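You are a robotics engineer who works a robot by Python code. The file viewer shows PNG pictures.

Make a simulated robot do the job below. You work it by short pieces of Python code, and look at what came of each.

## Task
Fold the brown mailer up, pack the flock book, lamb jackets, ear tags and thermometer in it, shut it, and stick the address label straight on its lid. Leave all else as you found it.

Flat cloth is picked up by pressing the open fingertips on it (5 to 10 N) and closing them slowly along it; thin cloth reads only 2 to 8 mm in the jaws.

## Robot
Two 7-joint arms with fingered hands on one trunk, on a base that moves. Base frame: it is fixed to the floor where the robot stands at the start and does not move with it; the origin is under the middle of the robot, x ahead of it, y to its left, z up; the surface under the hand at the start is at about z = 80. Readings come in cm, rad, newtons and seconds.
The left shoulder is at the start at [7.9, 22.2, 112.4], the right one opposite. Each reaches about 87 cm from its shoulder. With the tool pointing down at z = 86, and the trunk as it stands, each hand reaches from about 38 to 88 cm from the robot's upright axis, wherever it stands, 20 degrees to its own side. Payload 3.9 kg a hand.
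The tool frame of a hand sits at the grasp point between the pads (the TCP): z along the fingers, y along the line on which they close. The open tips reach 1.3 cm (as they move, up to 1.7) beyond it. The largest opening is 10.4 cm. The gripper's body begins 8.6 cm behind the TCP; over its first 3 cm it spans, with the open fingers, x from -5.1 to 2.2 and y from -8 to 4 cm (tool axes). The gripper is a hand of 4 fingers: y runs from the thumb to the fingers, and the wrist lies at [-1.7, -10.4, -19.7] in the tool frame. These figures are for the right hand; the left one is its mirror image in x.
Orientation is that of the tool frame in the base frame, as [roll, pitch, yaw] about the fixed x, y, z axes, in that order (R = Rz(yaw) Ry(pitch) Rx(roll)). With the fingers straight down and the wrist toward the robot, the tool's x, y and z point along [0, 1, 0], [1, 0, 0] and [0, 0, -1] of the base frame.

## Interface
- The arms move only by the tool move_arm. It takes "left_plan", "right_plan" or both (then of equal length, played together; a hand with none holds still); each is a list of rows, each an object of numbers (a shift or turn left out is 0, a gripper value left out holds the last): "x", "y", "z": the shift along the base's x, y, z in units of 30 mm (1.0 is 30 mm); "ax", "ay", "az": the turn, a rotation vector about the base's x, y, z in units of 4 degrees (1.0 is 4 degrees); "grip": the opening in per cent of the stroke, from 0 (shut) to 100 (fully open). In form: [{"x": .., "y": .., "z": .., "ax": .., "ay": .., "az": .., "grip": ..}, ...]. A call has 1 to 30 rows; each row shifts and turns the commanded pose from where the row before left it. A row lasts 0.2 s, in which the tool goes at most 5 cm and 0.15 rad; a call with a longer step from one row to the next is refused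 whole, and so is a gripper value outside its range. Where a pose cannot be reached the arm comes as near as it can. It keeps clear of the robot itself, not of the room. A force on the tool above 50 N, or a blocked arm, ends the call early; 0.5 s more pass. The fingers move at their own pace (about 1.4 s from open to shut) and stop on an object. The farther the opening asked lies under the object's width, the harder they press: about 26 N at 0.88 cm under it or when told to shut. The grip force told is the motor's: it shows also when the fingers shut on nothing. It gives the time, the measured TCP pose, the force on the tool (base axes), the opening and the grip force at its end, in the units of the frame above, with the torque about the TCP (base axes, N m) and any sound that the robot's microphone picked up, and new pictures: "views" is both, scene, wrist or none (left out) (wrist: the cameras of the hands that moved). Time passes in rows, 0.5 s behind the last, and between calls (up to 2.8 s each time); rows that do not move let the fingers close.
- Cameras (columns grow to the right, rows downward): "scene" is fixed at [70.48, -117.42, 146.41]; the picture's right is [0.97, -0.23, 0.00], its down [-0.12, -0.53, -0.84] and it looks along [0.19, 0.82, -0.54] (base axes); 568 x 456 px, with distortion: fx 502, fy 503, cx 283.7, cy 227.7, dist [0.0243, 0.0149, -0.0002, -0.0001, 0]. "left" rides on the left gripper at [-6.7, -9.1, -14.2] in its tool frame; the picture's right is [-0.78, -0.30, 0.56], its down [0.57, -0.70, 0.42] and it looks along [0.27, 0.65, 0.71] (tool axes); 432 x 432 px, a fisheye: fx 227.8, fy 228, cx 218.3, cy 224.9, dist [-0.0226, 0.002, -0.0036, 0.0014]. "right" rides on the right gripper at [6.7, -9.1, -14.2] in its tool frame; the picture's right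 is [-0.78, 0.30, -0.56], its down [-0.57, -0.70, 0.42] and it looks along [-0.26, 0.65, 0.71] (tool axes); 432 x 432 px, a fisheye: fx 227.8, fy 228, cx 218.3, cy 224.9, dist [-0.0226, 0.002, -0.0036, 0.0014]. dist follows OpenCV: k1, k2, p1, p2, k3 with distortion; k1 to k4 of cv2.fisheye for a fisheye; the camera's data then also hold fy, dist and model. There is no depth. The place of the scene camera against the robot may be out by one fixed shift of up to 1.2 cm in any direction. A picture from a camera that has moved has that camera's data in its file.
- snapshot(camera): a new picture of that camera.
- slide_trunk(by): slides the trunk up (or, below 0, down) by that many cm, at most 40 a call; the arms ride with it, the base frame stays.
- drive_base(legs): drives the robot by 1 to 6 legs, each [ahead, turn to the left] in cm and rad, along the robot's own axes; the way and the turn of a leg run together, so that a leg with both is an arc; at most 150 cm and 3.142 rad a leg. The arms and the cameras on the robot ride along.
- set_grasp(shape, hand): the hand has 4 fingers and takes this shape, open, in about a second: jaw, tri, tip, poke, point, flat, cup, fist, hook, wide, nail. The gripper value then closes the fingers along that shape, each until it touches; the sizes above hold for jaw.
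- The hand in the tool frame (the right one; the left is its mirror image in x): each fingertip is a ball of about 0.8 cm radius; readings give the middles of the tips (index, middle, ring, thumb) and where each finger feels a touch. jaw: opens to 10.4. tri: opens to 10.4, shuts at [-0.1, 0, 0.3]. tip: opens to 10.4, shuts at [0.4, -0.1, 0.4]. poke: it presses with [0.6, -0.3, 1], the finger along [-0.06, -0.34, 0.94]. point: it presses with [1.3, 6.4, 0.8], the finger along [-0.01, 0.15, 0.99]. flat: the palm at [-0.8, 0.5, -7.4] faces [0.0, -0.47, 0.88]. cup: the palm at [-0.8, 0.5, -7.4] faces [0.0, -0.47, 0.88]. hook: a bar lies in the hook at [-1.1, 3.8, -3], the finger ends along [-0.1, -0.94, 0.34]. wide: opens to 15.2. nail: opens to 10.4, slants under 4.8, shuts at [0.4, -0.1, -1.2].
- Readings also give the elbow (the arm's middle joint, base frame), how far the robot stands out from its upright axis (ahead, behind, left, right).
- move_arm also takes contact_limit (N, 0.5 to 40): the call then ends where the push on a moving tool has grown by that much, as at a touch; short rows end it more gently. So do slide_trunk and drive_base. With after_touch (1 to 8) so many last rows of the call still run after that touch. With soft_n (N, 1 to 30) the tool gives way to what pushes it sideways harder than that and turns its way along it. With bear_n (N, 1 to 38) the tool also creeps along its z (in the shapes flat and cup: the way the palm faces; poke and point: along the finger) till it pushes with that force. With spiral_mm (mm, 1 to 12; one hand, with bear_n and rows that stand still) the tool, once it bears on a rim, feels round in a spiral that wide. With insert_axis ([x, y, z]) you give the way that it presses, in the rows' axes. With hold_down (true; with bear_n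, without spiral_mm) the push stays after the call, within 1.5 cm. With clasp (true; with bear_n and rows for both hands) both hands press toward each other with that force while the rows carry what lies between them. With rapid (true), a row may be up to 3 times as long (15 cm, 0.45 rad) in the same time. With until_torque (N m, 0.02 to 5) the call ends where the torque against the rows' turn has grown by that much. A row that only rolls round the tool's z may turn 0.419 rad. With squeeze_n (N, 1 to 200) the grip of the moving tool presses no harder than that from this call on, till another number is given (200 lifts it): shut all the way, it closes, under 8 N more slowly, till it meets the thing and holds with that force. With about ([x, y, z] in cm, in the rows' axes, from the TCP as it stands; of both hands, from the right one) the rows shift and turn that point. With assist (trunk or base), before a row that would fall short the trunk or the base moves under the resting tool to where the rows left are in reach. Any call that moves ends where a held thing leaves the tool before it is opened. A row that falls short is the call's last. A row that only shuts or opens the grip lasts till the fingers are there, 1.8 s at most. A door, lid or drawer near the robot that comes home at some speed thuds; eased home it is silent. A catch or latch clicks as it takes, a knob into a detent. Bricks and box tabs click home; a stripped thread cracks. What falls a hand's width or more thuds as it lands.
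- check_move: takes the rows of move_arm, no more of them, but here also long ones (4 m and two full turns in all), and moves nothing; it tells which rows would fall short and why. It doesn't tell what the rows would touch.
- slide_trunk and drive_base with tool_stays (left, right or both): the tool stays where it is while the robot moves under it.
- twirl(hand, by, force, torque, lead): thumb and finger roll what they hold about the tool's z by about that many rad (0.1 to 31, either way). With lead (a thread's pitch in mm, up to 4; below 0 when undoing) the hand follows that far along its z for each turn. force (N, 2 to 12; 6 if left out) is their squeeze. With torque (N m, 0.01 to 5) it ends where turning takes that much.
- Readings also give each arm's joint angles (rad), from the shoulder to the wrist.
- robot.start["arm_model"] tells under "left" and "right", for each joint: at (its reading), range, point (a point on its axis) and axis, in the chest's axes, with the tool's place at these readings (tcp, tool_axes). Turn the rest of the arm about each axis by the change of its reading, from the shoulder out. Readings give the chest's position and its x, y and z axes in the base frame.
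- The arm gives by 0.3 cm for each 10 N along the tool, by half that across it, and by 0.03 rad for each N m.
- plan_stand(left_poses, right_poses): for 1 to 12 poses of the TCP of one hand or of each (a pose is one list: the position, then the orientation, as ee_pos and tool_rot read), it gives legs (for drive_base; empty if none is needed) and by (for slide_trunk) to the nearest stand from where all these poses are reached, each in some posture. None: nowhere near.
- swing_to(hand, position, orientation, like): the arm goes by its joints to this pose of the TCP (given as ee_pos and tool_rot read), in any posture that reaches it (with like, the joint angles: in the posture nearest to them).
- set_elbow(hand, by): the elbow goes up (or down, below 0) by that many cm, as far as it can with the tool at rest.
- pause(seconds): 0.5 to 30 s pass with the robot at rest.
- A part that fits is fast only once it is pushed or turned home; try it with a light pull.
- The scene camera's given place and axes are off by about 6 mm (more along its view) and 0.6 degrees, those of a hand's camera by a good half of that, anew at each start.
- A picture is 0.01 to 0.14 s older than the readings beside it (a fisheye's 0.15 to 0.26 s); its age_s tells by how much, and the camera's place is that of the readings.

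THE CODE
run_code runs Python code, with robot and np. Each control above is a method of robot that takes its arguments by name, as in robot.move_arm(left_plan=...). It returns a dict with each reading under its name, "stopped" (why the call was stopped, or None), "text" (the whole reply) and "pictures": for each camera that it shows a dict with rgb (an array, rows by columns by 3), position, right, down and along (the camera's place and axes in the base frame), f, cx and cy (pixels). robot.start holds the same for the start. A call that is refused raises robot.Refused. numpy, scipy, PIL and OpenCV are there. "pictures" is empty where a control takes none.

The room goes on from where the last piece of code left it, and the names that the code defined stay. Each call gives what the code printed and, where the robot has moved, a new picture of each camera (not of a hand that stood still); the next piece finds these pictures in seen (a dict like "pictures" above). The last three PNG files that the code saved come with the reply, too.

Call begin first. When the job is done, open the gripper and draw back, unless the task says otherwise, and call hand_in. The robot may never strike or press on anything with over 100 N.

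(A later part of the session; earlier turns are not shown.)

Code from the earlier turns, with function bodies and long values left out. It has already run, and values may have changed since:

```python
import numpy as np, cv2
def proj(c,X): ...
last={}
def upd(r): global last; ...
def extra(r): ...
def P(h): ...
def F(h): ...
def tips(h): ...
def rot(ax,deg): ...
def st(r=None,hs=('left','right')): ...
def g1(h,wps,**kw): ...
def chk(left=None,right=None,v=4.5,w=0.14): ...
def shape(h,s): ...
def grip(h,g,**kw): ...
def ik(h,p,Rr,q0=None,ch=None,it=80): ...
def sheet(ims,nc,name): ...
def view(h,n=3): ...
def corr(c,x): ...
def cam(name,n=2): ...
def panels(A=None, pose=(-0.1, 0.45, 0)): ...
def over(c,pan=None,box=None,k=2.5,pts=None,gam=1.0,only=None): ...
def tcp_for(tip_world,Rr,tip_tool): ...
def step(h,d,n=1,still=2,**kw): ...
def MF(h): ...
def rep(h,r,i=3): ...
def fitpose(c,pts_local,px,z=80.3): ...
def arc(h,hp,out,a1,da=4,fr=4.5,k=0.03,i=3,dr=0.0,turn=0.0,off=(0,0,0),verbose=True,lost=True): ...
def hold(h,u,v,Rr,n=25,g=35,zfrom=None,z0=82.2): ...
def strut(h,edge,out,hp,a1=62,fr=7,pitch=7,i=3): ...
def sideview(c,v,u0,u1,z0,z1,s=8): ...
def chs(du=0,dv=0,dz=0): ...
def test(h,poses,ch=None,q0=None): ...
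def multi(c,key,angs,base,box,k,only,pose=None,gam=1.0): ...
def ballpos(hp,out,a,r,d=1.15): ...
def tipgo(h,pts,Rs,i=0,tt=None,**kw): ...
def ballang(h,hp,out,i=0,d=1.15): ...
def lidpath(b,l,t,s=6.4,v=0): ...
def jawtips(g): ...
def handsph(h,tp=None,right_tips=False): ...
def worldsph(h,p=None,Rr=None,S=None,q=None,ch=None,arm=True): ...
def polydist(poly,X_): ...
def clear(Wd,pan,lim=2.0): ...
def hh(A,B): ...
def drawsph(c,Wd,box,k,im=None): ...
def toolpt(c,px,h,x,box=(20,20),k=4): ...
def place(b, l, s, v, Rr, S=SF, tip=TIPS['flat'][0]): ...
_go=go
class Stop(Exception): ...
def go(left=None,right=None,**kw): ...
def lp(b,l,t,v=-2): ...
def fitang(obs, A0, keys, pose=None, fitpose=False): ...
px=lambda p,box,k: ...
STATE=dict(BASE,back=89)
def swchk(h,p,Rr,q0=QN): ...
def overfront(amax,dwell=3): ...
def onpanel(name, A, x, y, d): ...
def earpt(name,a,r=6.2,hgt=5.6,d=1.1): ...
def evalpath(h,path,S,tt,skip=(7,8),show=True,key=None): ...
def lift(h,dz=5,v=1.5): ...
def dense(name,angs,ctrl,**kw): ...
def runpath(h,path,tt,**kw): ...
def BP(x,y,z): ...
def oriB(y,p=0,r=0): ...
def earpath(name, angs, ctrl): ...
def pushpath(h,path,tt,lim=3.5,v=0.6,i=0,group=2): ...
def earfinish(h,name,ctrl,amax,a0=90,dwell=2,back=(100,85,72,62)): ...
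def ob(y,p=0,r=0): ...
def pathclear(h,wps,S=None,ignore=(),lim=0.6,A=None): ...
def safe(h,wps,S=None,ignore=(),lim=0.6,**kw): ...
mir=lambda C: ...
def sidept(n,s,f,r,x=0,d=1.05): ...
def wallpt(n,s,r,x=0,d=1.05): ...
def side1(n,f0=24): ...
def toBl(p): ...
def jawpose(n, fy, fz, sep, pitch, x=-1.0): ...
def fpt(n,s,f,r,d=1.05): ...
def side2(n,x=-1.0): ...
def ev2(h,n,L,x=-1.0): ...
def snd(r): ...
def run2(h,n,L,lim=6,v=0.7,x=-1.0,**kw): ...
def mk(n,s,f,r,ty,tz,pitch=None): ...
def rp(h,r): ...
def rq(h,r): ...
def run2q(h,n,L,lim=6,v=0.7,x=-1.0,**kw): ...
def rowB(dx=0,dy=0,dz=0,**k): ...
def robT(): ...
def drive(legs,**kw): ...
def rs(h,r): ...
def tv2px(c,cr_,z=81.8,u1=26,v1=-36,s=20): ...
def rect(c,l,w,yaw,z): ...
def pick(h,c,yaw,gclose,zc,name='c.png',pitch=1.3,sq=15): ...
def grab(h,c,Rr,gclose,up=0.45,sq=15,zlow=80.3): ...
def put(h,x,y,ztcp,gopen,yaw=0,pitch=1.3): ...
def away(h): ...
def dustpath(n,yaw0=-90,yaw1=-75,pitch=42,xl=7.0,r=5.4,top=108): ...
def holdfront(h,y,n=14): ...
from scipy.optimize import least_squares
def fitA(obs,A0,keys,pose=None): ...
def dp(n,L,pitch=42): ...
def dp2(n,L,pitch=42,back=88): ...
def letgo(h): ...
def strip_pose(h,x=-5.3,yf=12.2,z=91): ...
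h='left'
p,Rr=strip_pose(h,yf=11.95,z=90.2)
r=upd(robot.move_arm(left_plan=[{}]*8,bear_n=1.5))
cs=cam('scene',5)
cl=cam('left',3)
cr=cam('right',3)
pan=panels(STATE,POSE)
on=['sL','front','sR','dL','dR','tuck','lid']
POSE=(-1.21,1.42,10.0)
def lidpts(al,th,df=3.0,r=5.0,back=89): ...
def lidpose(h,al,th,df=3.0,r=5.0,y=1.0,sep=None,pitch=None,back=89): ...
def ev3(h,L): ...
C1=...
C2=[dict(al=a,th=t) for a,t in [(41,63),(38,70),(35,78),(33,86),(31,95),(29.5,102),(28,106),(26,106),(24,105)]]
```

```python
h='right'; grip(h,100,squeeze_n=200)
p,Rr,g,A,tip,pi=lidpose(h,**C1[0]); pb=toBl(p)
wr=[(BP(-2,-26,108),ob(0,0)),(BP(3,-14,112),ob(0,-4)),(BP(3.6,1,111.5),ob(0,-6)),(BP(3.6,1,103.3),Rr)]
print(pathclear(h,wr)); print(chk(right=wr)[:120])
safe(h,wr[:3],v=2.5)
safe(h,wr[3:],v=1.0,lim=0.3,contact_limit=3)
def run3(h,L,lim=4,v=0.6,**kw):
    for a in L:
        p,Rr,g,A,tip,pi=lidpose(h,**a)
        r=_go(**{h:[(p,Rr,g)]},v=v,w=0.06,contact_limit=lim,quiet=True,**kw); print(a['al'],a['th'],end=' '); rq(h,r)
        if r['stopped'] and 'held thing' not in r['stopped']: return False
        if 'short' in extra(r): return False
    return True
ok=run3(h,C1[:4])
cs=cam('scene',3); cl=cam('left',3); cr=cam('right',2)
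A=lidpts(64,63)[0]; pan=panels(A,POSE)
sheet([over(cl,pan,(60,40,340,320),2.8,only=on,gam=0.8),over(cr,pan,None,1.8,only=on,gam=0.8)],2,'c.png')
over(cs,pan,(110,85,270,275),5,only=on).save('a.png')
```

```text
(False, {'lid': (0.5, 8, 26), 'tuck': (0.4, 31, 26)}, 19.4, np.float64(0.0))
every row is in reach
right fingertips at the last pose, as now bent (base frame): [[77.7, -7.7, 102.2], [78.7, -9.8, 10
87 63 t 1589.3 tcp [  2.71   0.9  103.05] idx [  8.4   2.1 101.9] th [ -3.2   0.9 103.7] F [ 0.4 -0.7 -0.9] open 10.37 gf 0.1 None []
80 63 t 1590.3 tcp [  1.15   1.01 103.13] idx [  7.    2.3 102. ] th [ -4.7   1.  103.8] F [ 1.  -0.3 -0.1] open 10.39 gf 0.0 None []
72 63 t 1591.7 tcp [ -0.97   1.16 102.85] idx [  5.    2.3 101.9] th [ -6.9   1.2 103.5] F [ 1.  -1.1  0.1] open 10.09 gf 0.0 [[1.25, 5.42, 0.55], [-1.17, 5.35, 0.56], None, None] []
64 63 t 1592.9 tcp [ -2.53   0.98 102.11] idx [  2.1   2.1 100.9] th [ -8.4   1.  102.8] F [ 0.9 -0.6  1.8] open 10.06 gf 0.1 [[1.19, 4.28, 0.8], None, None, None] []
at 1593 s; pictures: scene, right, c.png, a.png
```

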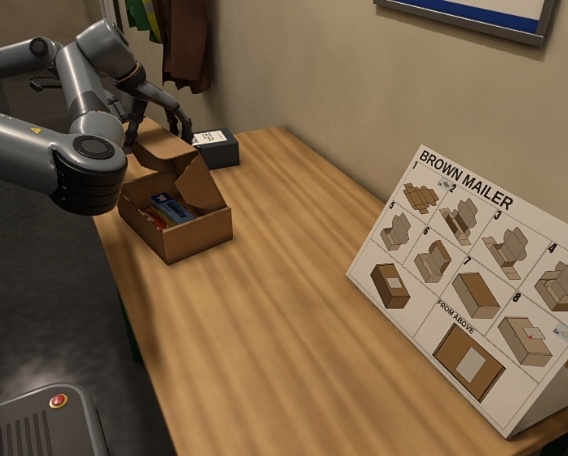

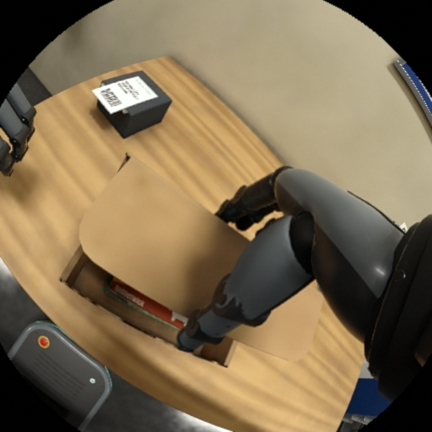

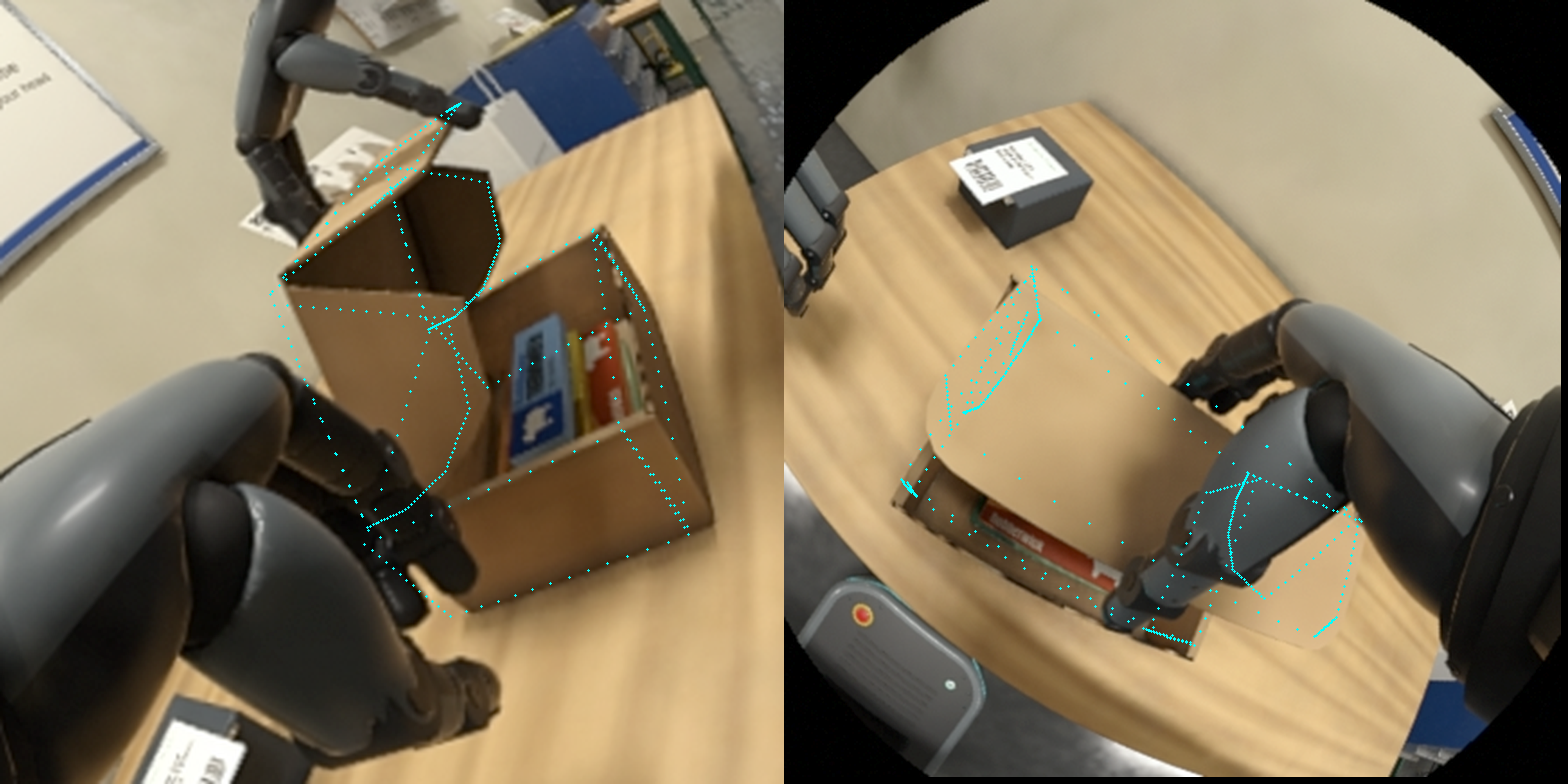

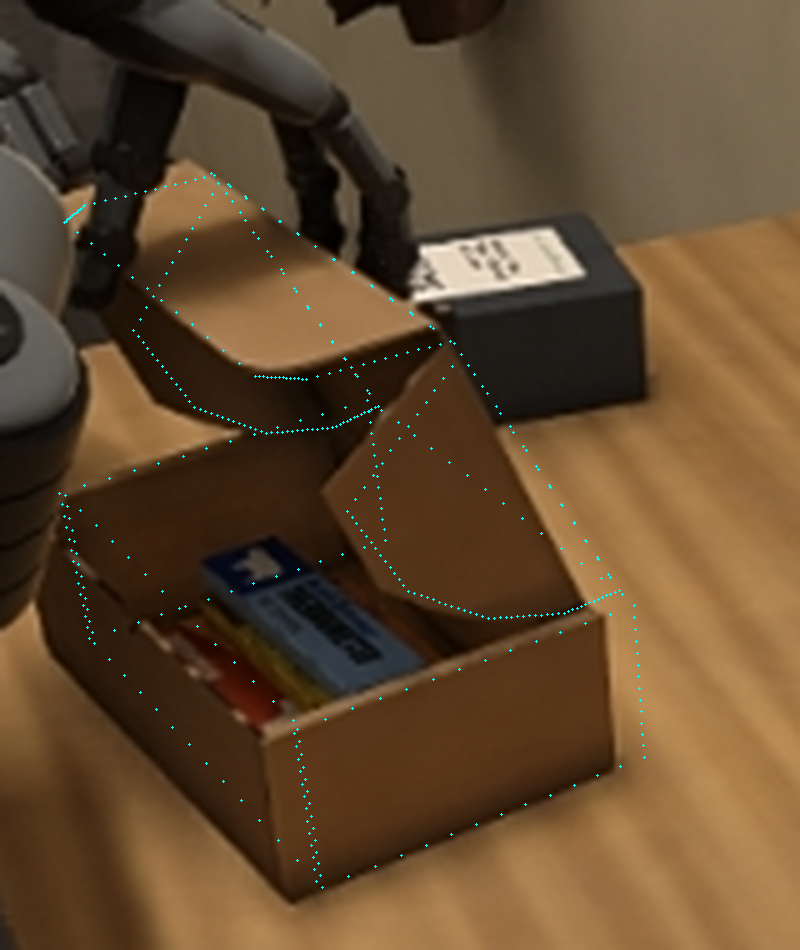

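```python
def boxpt(pose,x,y,z): return np.r_[pose[0],pose[1],0]+rot('z',pose[2])@np.array([x,y,z])
def fitpose(obs,p0):
    def f(x): return np.concatenate([proj(c,boxpt(x,*pt))-np.array(uv) for c,pt,uv in obs])
    s=least_squares(f,p0); print(s.x.round(2),s.fun.round(1)); return tuple(float(v) for v in s.x)
B=(110,85,270,275); BL=(60,40,340,320)
obs=[(cs,(-8.35,-13.08,80.05),px((292,903),B,5)),(cs,(8.3,-13.08,80.05),px((615,767),B,5)),(cs,(-8.3,-13.08,88.55),px((266,742),B,5)),(cs,(8.3,-13.08,88.55),px((604,614),B,5)),
(cl,(-8.35,13.08,80.05),px((712,524),BL,2.8)),(cl,(-8.3,-13.08,88.55),px((605,229),BL,2.8)),(cl,(-8.3,13.08,88.55),px((659,419),BL,2.8)),
(cr,(-8.3,13.08,88.55),px((893-784,503),(0,0),1.8)),(cr,(-8.3,-13.08,88.55),px((1193-784,660),(0,0),1.8))]
POSE=fitpose(obs,POSE)
obs2=[(cs,'lid',1,px((440,327),B,5)),(cs,'lid',2,px((190,160),B,5)),(cl,'lid',2,px((280,279),BL,2.8)),(cr,'lid',2,px((1015-784,278),(0,0),1.8))]
A=fitA(obs2,dict(STATE,back=90,lid=22),['lid']); print(toBl(tips('right')[0]),toBl(tips('right')[1]),last['right_fingertips'])
STATE.update(back=90,lid=A['lid'])
pan=panels(STATE,POSE)
sheet([over(cl,pan,BL,2.8,only=on,gam=0.8),over(cs,pan,B,4.1,only=on)],2,'c.png')
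```

```text
[-2.7   1.07 10.88] [ 1.2  0.7  1.3  0.7  1.3  0.3  1.3  0.2  2.5  0.2  0.6 -3.2 -1.9 -1.5 -2.5 -1.7 -0.3  0.4]
{'lid': np.float64(23.1)} [-0.4  2.9 -0.2  2.5  0.6 -1.4  2.4 -0.4]
[  3.71   2.17 100.87] [  4.91  -0.1  100.92] [[1.13, 4.81, 0.54], [-1.13, 6.01, 0.32], [-3.49, 5.95, 0.14], [0.01, -5.91, 0.19]]
at 1593 s; pictures: c.png
```

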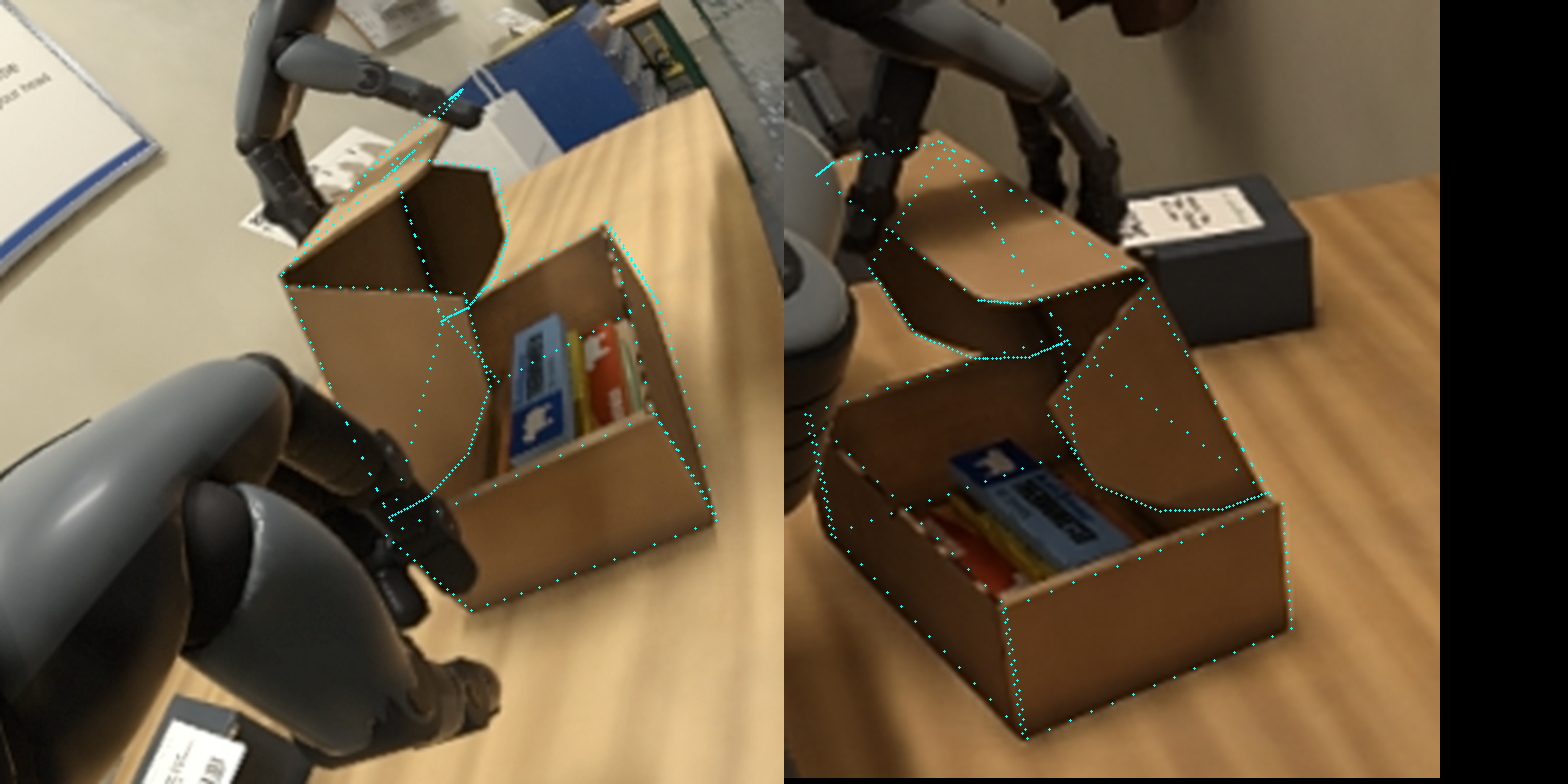

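```python
h='left'; shape(h,'point'); upd(robot.pause(seconds=0.5)); ptl=np.array(last['left_fingertips'][0]); print(ptl)
Rh=ob(-90,6)
wl=[(tcp_for(BP(-4,18,93),Rh,ptl),Rh),(tcp_for(BP(-4,12.65,90.6),Rh,ptl),Rh)]
print(pathclear(h,wl))
safe(h,wl,v=1.5,lim=0.4)
cs=cam('scene',3); cl=cam('left',3); cr=cam('right',3)
t=tips(h)[0]; print(toBl(t))
sheet([over(cl,pan,(120,120,340,340),3.5,only=['sL'],gam=0.8,pts=[[t[0],t[1],88.6],t]),over(cr,pan,(0,150,170,320),4.6,only=['sL'],pts=[[t[0],t[1],88.6],t],gam=0.8)],2,'c.png')
```

```text
[-1.24  6.33 -0.06]
(np.True_, {'efL': (1.5, 8, 6), 'sL': (1.1, 8, 6), 'rL': (1.2, 8, 6)}, 12.9, np.float64(0.0))
[-3.83 12.52 90.6 ]
at 1597 s; pictures: scene, left, c.png
```

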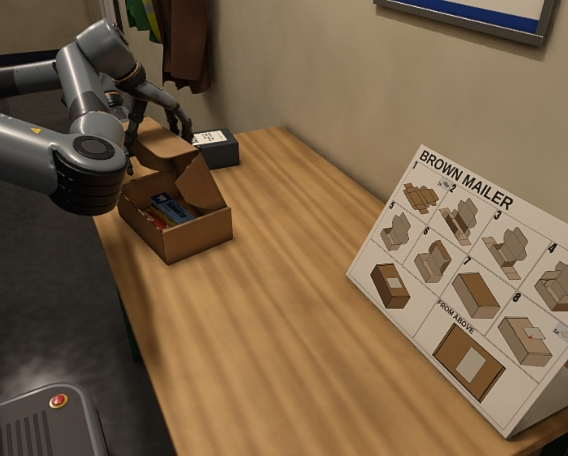

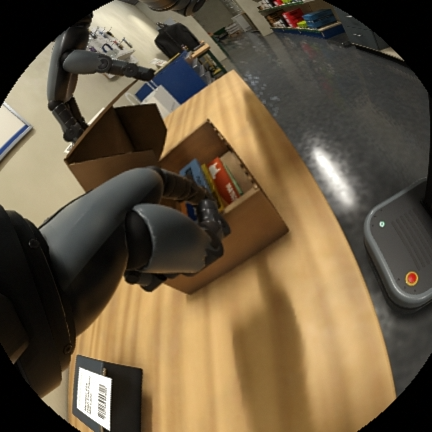

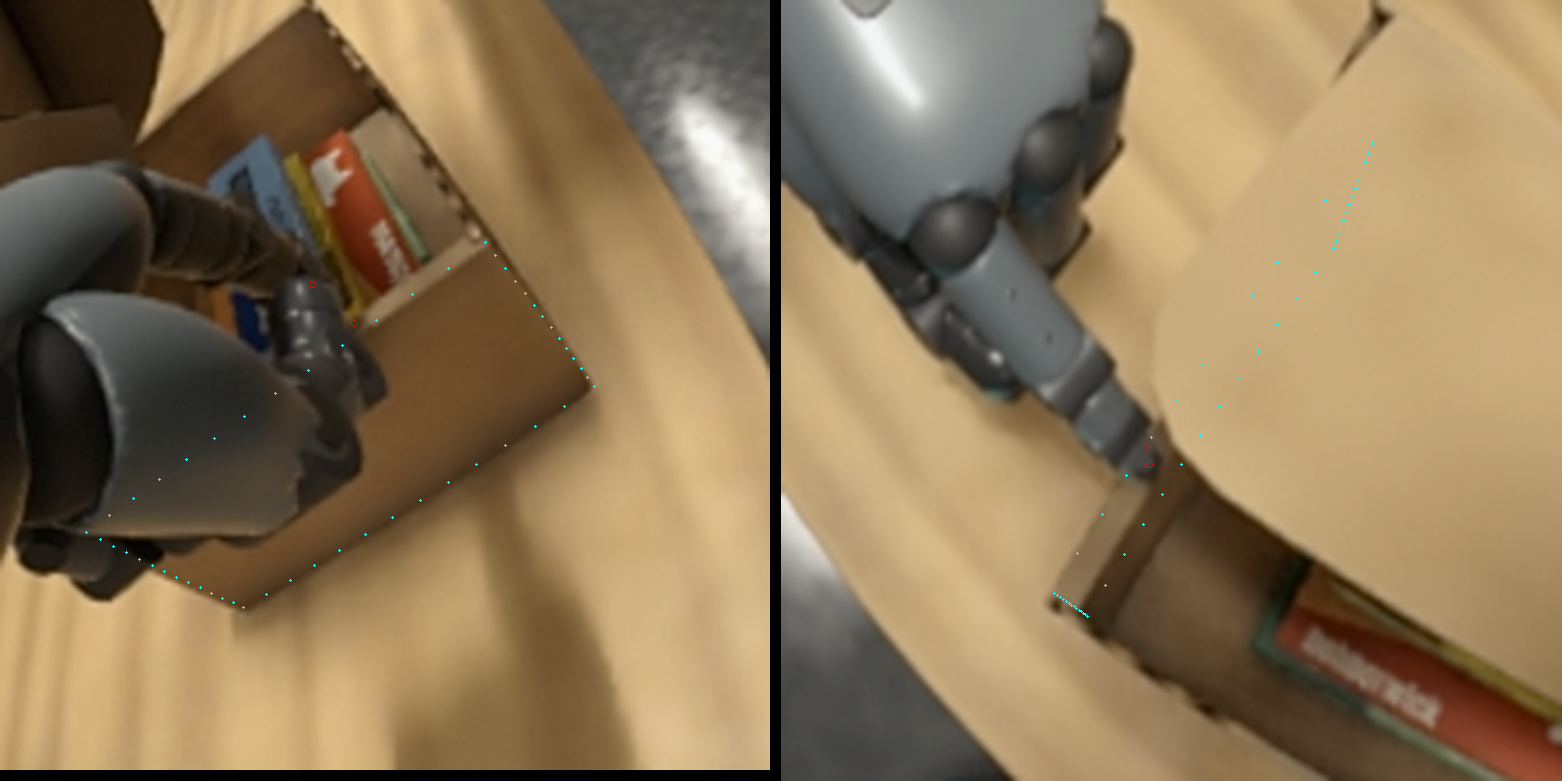

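```python
r=g1(h,[(tcp_for(BP(-4,12.8,90.3),Rh,ptl),Rh),None],v=0.3,quiet=True)
r=g1(h,[(tcp_for(BP(-4,12.8,89.0),Rh,ptl),Rh)],v=0.12,quiet=True,contact_limit=2.5); rq(h,r)
r=upd(robot.move_arm(left_plan=[{}]*9,bear_n=16,hold_down=True)); rq(h,r)
def run3(h,L,lim=4,v=0.6,usegrip=True,**kw):
    for a in L:
        p,Rr,g,A,tip,pi=lidpose(h,**a)
        r=_go(**{h:[(p,Rr,g if usegrip else None)]},v=v,w=0.06,contact_limit=lim,quiet=True,**kw); print(a['al'],a['th'],end=' '); rq(h,r)
        if r['stopped'] and 'held thing' not in r['stopped']: return False
        if 'short' in extra(r): return False
    return True
if tips('left')[0][2]>89.0:
    C1=[dict(al=a,th=63,df=2.6,sep=12,pitch=pi,back=90,y=2.0) for a,pi in [(66,-8),(60,-8),(55,-8),(50,-8),(46,-8),(43,-8)]]
    ok=run3('right',C1,usegrip=False)
st(); print(last['right_fingertips'])
cs=cam('scene',3); cl=cam('left',3); cr=cam('right',2)
A=lidpts(42,63,back=90)[0]; pan=panels(A,POSE)
sheet([over(cl,pan,(40,20,320,300),2.8,only=on,gam=0.8),over(cr,pan,None,1.8,only=on,gam=0.8)],2,'c.png')
over(cs,pan,(100,85,260,275),5,only=on).save('a.png')
```

```text
t 1601.3 tcp [-2.68 18.99 88.5 ] idx [-3.9 12.7 89.2] th [-4.6 16.2 91.3] F [-1.   0.8  0.6] open 0.0 gf 0.1 [[-1.36, 6.41, 0.66], None, None, None] ["stopped in row 12 (left hand): the force on the tool changed by as much as was asked; the commanded pose now lies on the row's line, as far along as the tool got"]
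t 1603.7 tcp [-2.77 18.68 88.19] idx [-4.1 12.3 89.1] th [-4.7 16.  91.1] F [ 0.8  2.  12.4] open 9.63 gf 0.1 [[-1.35, 6.3, 0.42], None, None, None] []
66 63 t 1604.6 tcp [ -2.24   1.92 102.48] idx [  2.7   3.1 101.3] th [ -8.1   2.  103.1] F [ 1.8 -0.5  0.6] open 10.1 gf 0.0 [[1.11, 4.58, 0.82], None, None, None] []
60 63 t 1605.7 tcp [ -3.71   2.08 101.72] idx [  1.2   3.2 100.5] th [ -9.6   2.1 102.4] F [ 1.  -0.2  0.3] open 10.11 gf 0.0 [[1.09, 4.46, 0.81], None, None, None] []
55 63 t 1606.7 tcp [ -4.63   1.97 101.29] idx [  0.4   3.2 100.1] th [-10.5   2.  101.9] F [ 1.6 -1.   1. ] open 10.07 gf 0.0 [[1.1, 4.72, 0.94], None, None, None] []
50 63 t 1607.8 tcp [ -5.64   2.1  100.49] idx [-0.6  3.4 99.3] th [-11.5   2.1 101.1] F [ 2.2 -0.5  0.7] open 10.04 gf 0.0 [[1.14, 4.76, 0.87], None, None, None] []
46 63 t 1608.5 tcp [-6.31  1.96 99.97] idx [-1.2  3.1 98.8] th [-12.2   2.  100.6] F [1.6 0.5 0.6] open 10.09 gf 0.0 [[1.28, 4.84, 0.99], None, None, None] []
43 63 t 1610.1 tcp [-6.8   1.89 99.24] idx [-1.8  2.9 98. ] th [-12.7   1.9  99.9] F [2.  0.5 0.5] open 10.09 gf 0.0 [[1.05, 4.72, 1.02], None, None, None] []
  left [-8.83 18.8  88.06] ypr [-78.8   7.9   0.1] F [-0.6  1.8 15.5] open 9.6 gf 0.1 point
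  right [-9.74  1.64 99.24] ypr [11.  -8.2 -0. ] F [1.9 0.9 0.5] open 10.09 gf 0.0 jaw
[[1.01, 5.11, 0.53], [-1.13, 6.01, 0.32], [-3.49, 5.95, 0.14], [0.01, -5.91, 0.19]]
at 1610 s; pictures: scene, right, left, c.png, a.png
```

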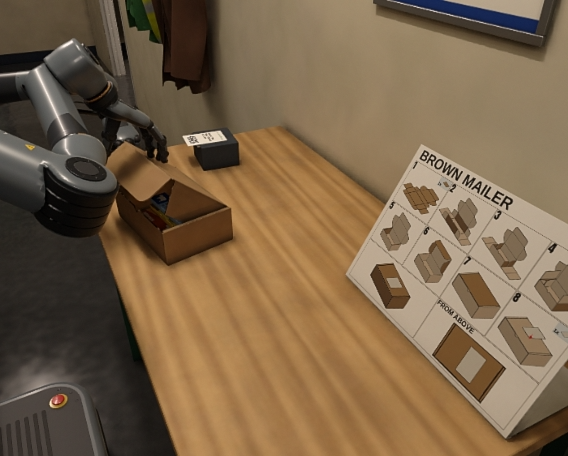

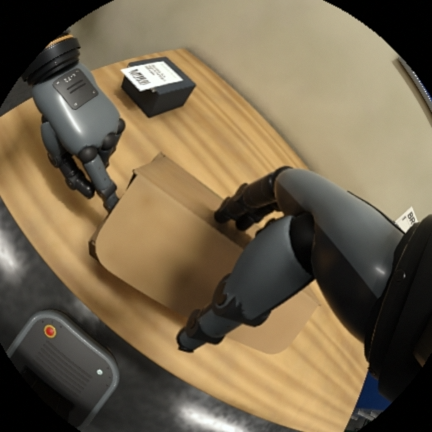

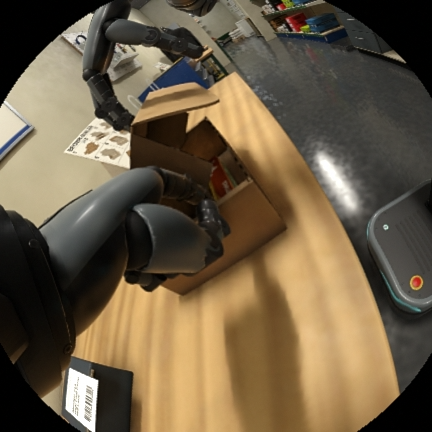

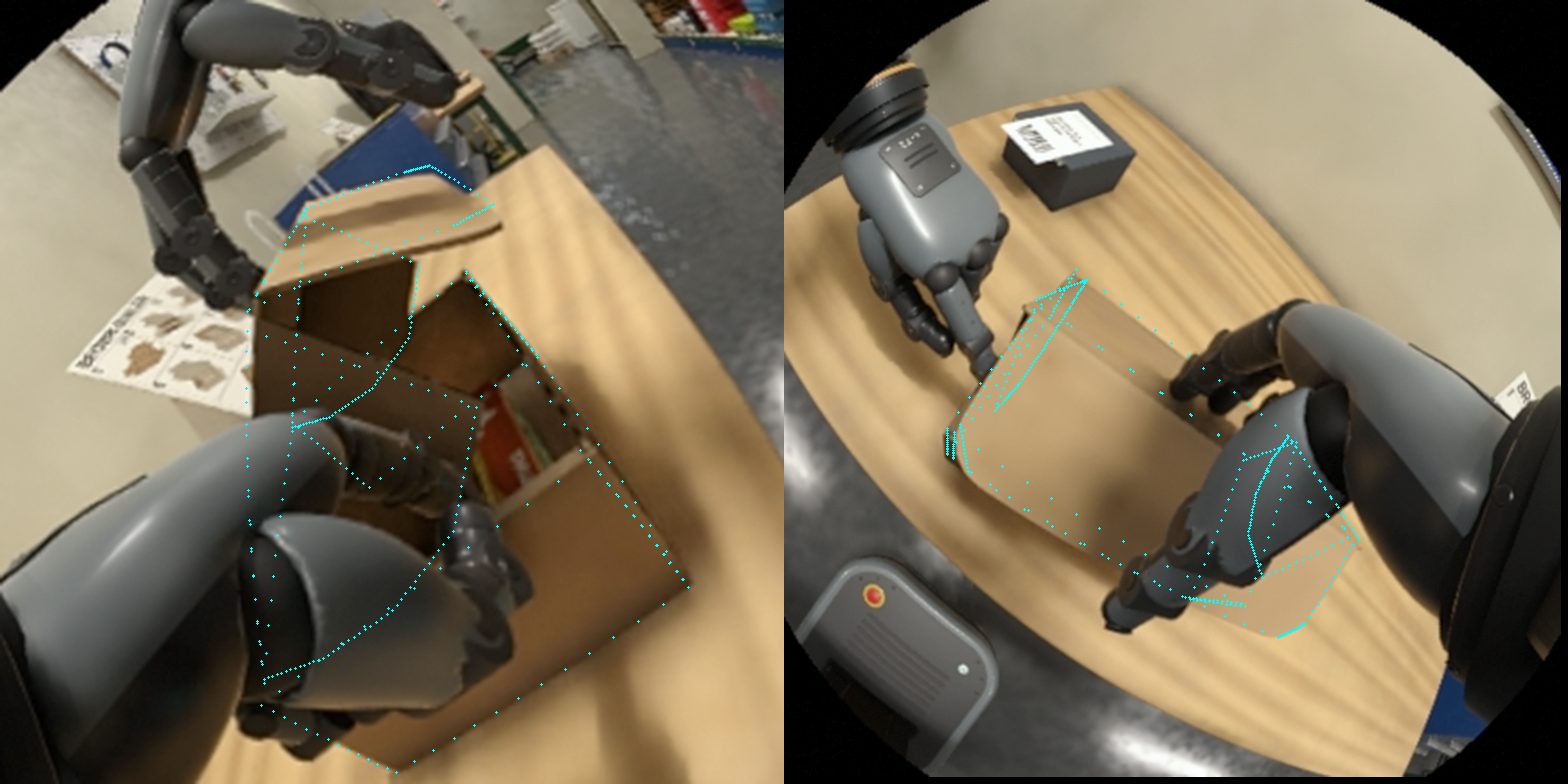

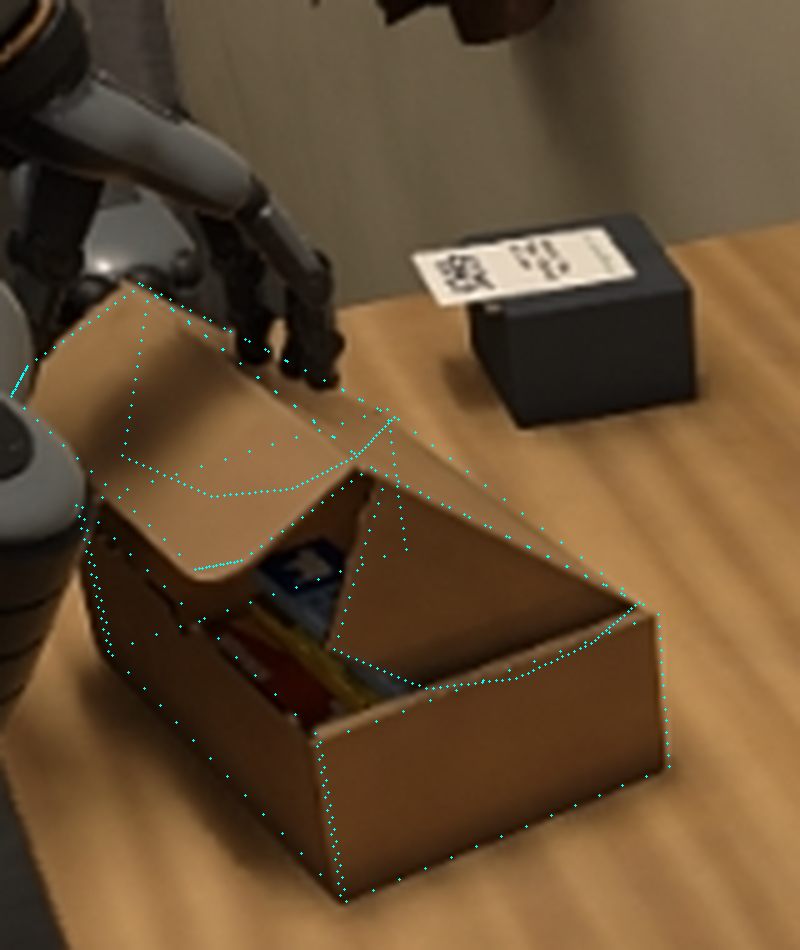

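```python
Ca=[dict(al=41,th=63,df=2.8,sep=s,pitch=pi,back=90.5,y=2.0) for s,pi in [(11,-7),(10,-6),(9,-5),(8.2,-4)]]
Cb=[dict(al=a,th=t,back=90,y=2.0) for a,t in [(40,66),(38,72),(36,79),(34,87),(32.5,95)]]
ok=run3('right',Ca,lim=5,squeeze_n=15)
if ok: ok=run3('right',Cb,lim=6)
st(); print(last['right_fingertips'])
cs=cam('scene',3); cl=cam('left',3); cr=cam('right',2)
A=lidpts(32.5,95,back=90)[0]; pan=panels(A,POSE)
o2=['tuck','lid','front']
sheet([over(cl,pan,(110,60,300,250),4.1,only=o2,gam=0.7),over(cr,pan,None,1.8,only=o2,gam=0.8)],2,'c.png')
over(cs,pan,(100,135,240,275),6,only=o2,gam=0.8).save('a.png')
```

```text
41 63 t 1610.8 tcp [-6.72  2.09 98.87] idx [-1.5  3.3 97.7] th [-12.2   2.1  99.2] F [-1.3 -0.6  0.4] open 9.52 gf 0.1 [[1.22, 4.99, 0.95], None, None, None] []
41 63 t 1611.6 tcp [-6.24  1.79 98.84] idx [-0.9  3.  97.9] th [-10.9   1.9  99. ] F [0.8 0.4 1.1] open 8.95 gf 4.8 [[1.23, 4.92, 1.01], [-1.11, 4.97, 0.9], None, None] []
41 63 t 1612.5 tcp [-5.54  2.2  98.44] idx [-0.8  3.3 97.5] th [-9.8  2.3 98.4] F [ 1.4 -1.1  0.3] open 8.0 gf 5.2 [[1.09, 4.4, 0.96], [-1.1, 4.41, 1.06], None, None] []
41 63 t 1613.2 tcp [-5.28  2.04 98.36] idx [-0.8  3.1 97.6] th [-9.   2.  98.4] F [2.2 0.3 0.4] open 6.91 gf 4.8 [[1.13, 4.08, 0.85], [-1.12, 4.15, 1.02], None, None] []
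40 66 t 1614.1 tcp [-5.23  1.88 97.93] idx [-1.5  2.9 97.5] th [-9.2  1.9 97.6] F [ 1.8  0.2 -0.1] open 6.32 gf 0.0 [[0.89, 3.37, 0.81], [-1.15, 3.72, 1.2], None, None] []
38 72 t 1615.1 tcp [-5.29  1.9  97.24] idx [-1.5  2.9 97.2] th [-9.1  1.9 96.6] F [0.4 0.1 0.4] open 5.88 gf 0.1 [None, None, None, [0.02, -3.46, 0.93]] []
36 79 t 1616.0 tcp [-5.48  2.02 96.52] idx [-1.8  3.  96.8] th [-9.1  2.  95.5] F [-0.   0.1  1.3] open 5.94 gf 5.2 [None, None, None, [0.04, -3.41, 0.99]] []
34 87 t 1617.1 tcp [-5.57  2.2  95.58] idx [-2.4  3.3 96.3] th [-8.7  2.2 94.2] F [-1.2 -0.8  1.9] open 5.02 gf 1.3 [[1.01, 2.72, 0.81], None, None, [0.0, -3.01, 0.92]] []
32.5 95 t 1618.2 tcp [-5.56  1.95 95.01] idx [-2.4  3.  96.1] th [-8.8  2.  93.1] F [-2.5  0.3  2. ] open 5.32 gf 0.1 [None, None, None, [0.01, -3.39, 0.9]] []
  left [-8.95 18.8  88.21] ypr [-78.7   8.1  -0.1] F [-0.2  2.3 15.1] open 0.02 gf 0.0 point
  right [-8.53  1.94 95.01] ypr [11.2 26.  -0.1] F [-2.5 -0.2  2. ] open 5.32 gf 0.1 jaw
[[1.01, 3.29, 0.44], [-1.13, 3.29, 0.28], [-3.24, 3.08, 0.0], [0.03, -3.72, 0.31]]
at 1618 s; pictures: scene, right, left, c.png, a.png
```

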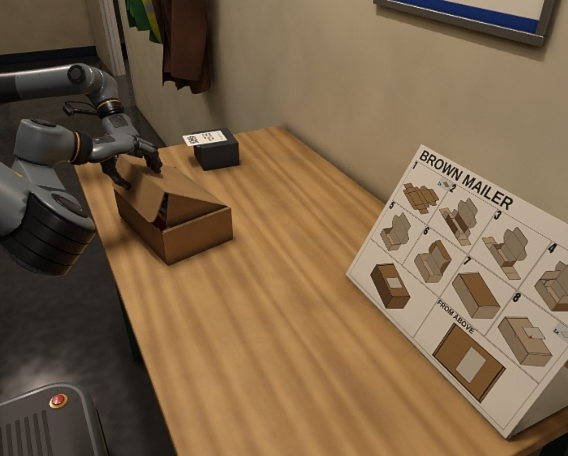

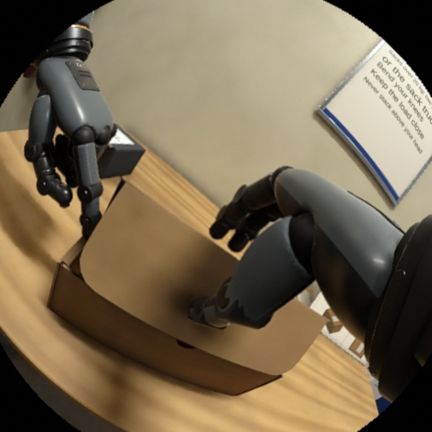

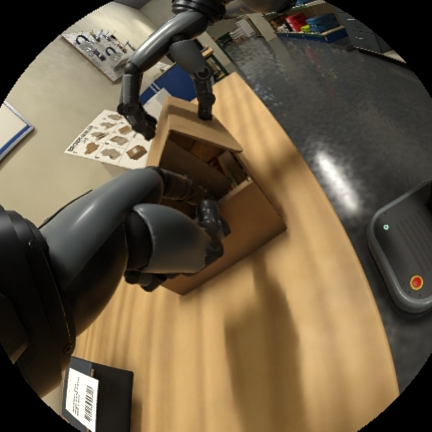

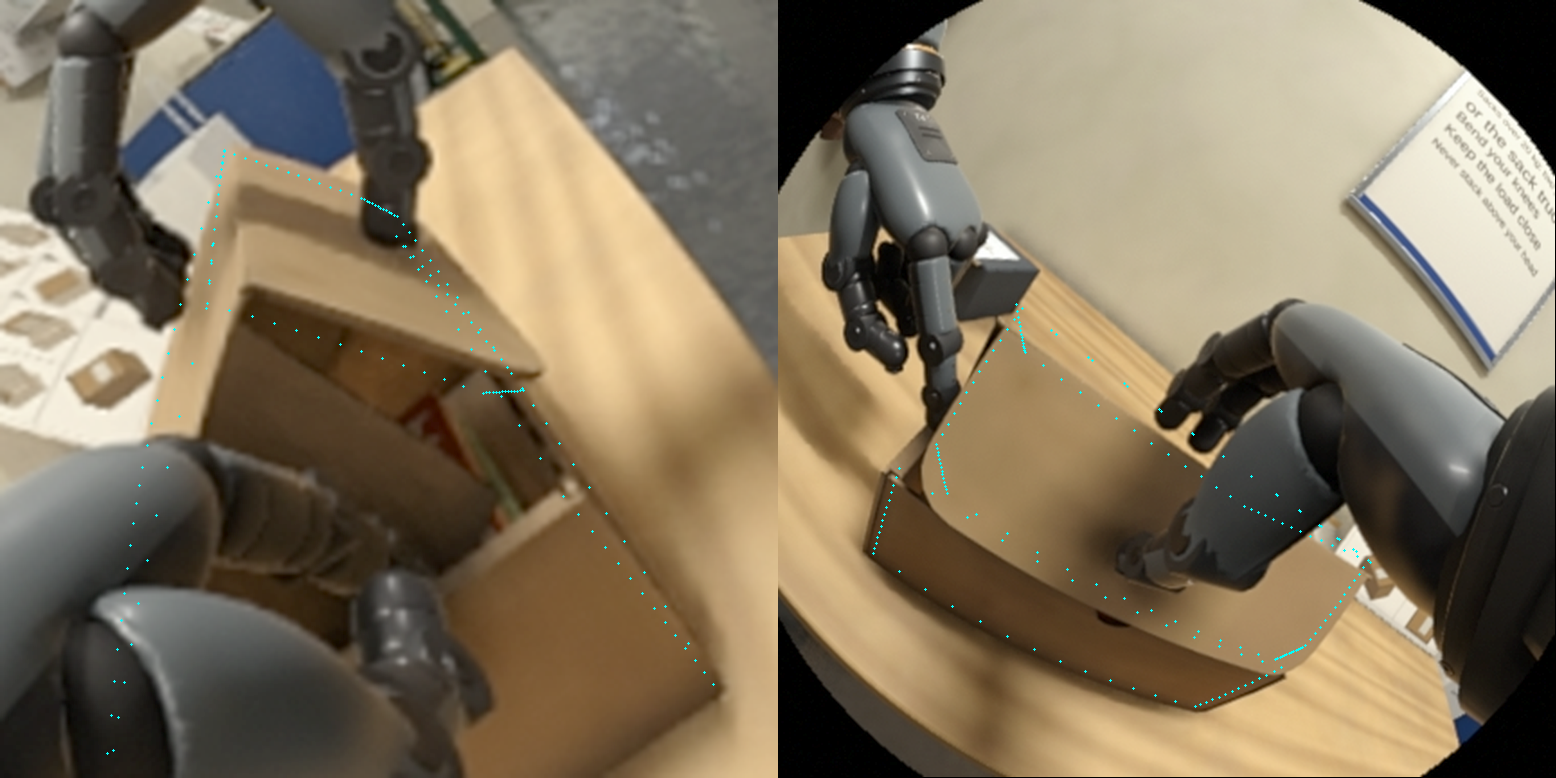

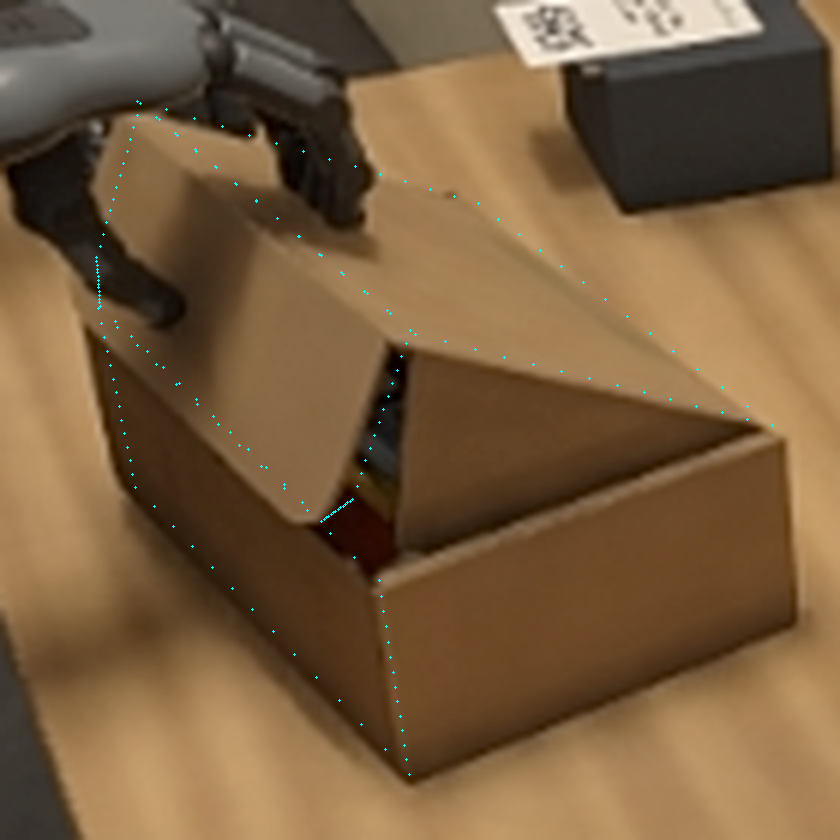

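```python
B=(100,135,240,275); BL=(110,60,300,250)
def outer(A,name,x,y): return np.array(onpanel(name,A,x,y,0.17))
obsx=[(cs,('tuck',32.6,-11.35),px((390,342),B,6)),(cs,('tuck',32.6,11.35),px((128,112),B,6)),(cs,('tuck',40.45,-9.7),px((297,521),B,6)),
(cl,('tuck',32.6,11.35),px((243,291),BL,4.1)),(cl,('tuck',32.6,-11.35),px((232,149),BL,4.1)),(cl,('tuck',40.45,9.7),px((538,366),BL,4.1)),
(cr,('tuck',32.6,11.35),px((1003-778,322),(0,0),1.8))]
def f(x):
    A=dict(STATE,back=x[0],lid=x[1],tuck=x[2]); return np.concatenate([proj(c,outer(A,*pt))-np.array(uv) for c,pt,uv in obsx])
s=least_squares(f,[90,57,92]); print(s.x,s.fun.round(1))
A=dict(STATE,back=s.x[0],lid=s.x[1],tuck=s.x[2]); print('alpha',180-s.x[0]-s.x[1],'tip',toBl(outer(A,'tuck',40.45,0)),'corner',toBl(outer(A,'tuck',32.6,0)))
panels(A,POSE); q=np.linalg.inv(panels.M['tuck'])@np.r_[tips('right')[3],1]; print('thumb on tuck',q[:3]-[32.6,0,0])
q=np.linalg.inv(panels.M['lid'])@np.r_[tips('right')[1],1]; print('finger on lid',q[:3]-[32.6,0,0])
```

```text
[93.29 55.51 92.09] [ 0.6  0.5 -0.4  0.7  0.3  1.9 -0.2  0.2  2.2 -0.8  3.9  1.7  4.9 -1.4]
alpha 31.205024018914436 tip [-9.78 -0.   89.88] corner [-5.96 -0.   96.74]
thumb on tuck [ 4.55  1.96 -0.7 ]
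finger on lid [-3.23  0.84 -1.35]
at 1618 s; pictures: none, as the robot has not moved
```

```python
h='right'; tth=np.array(last['right_fingertips'][3])
def thumbto(x,z,pi,lim=5,v=0.3):
    Rr=ob(0,pi); r=_go(right=[(tcp_for(BP(x,2.0,z),Rr,tth),Rr)],v=v,w=0.04,contact_limit=lim,quiet=True); rq('right',r); return r
r=thumbto(-8.15,92.9,30)
if not r['stopped']: r=thumbto(-7.5,92.55,35)
cs=cam('scene',3); cl=cam('left',3); cr=cam('right',2)
A=dict(STATE,back=91,lid=59,tuck=107); pan=panels(A,POSE)
sheet([over(cl,None,(110,60,300,250),4.1,gam=0.7),over(cr,None,(30,170,300,420),3.1,gam=0.7)],2,'c.png')
over(cs,pan,(100,135,240,275),6,only=o2,gam=0.8).save('a.png')
```

```text
t 1619.1 tcp [-5.21  2.14 95.01] idx [-2.1  3.2 96.3] th [-8.2  2.1 93. ] F [-2.6  2.   1.3] open 5.29 gf 0.1 [None, None, None, [-0.07, -3.16, 0.82]] []
t 1620.2 tcp [-4.81  1.93 94.89] idx [-1.9  2.9 96.4] th [-7.5  1.9 92.6] F [-3.7  0.7  2.2] open 5.16 gf 0.1 [None, None, None, [-0.03, -3.06, 0.78]] []
at 1620 s; pictures: scene, right, c.png, a.png
```

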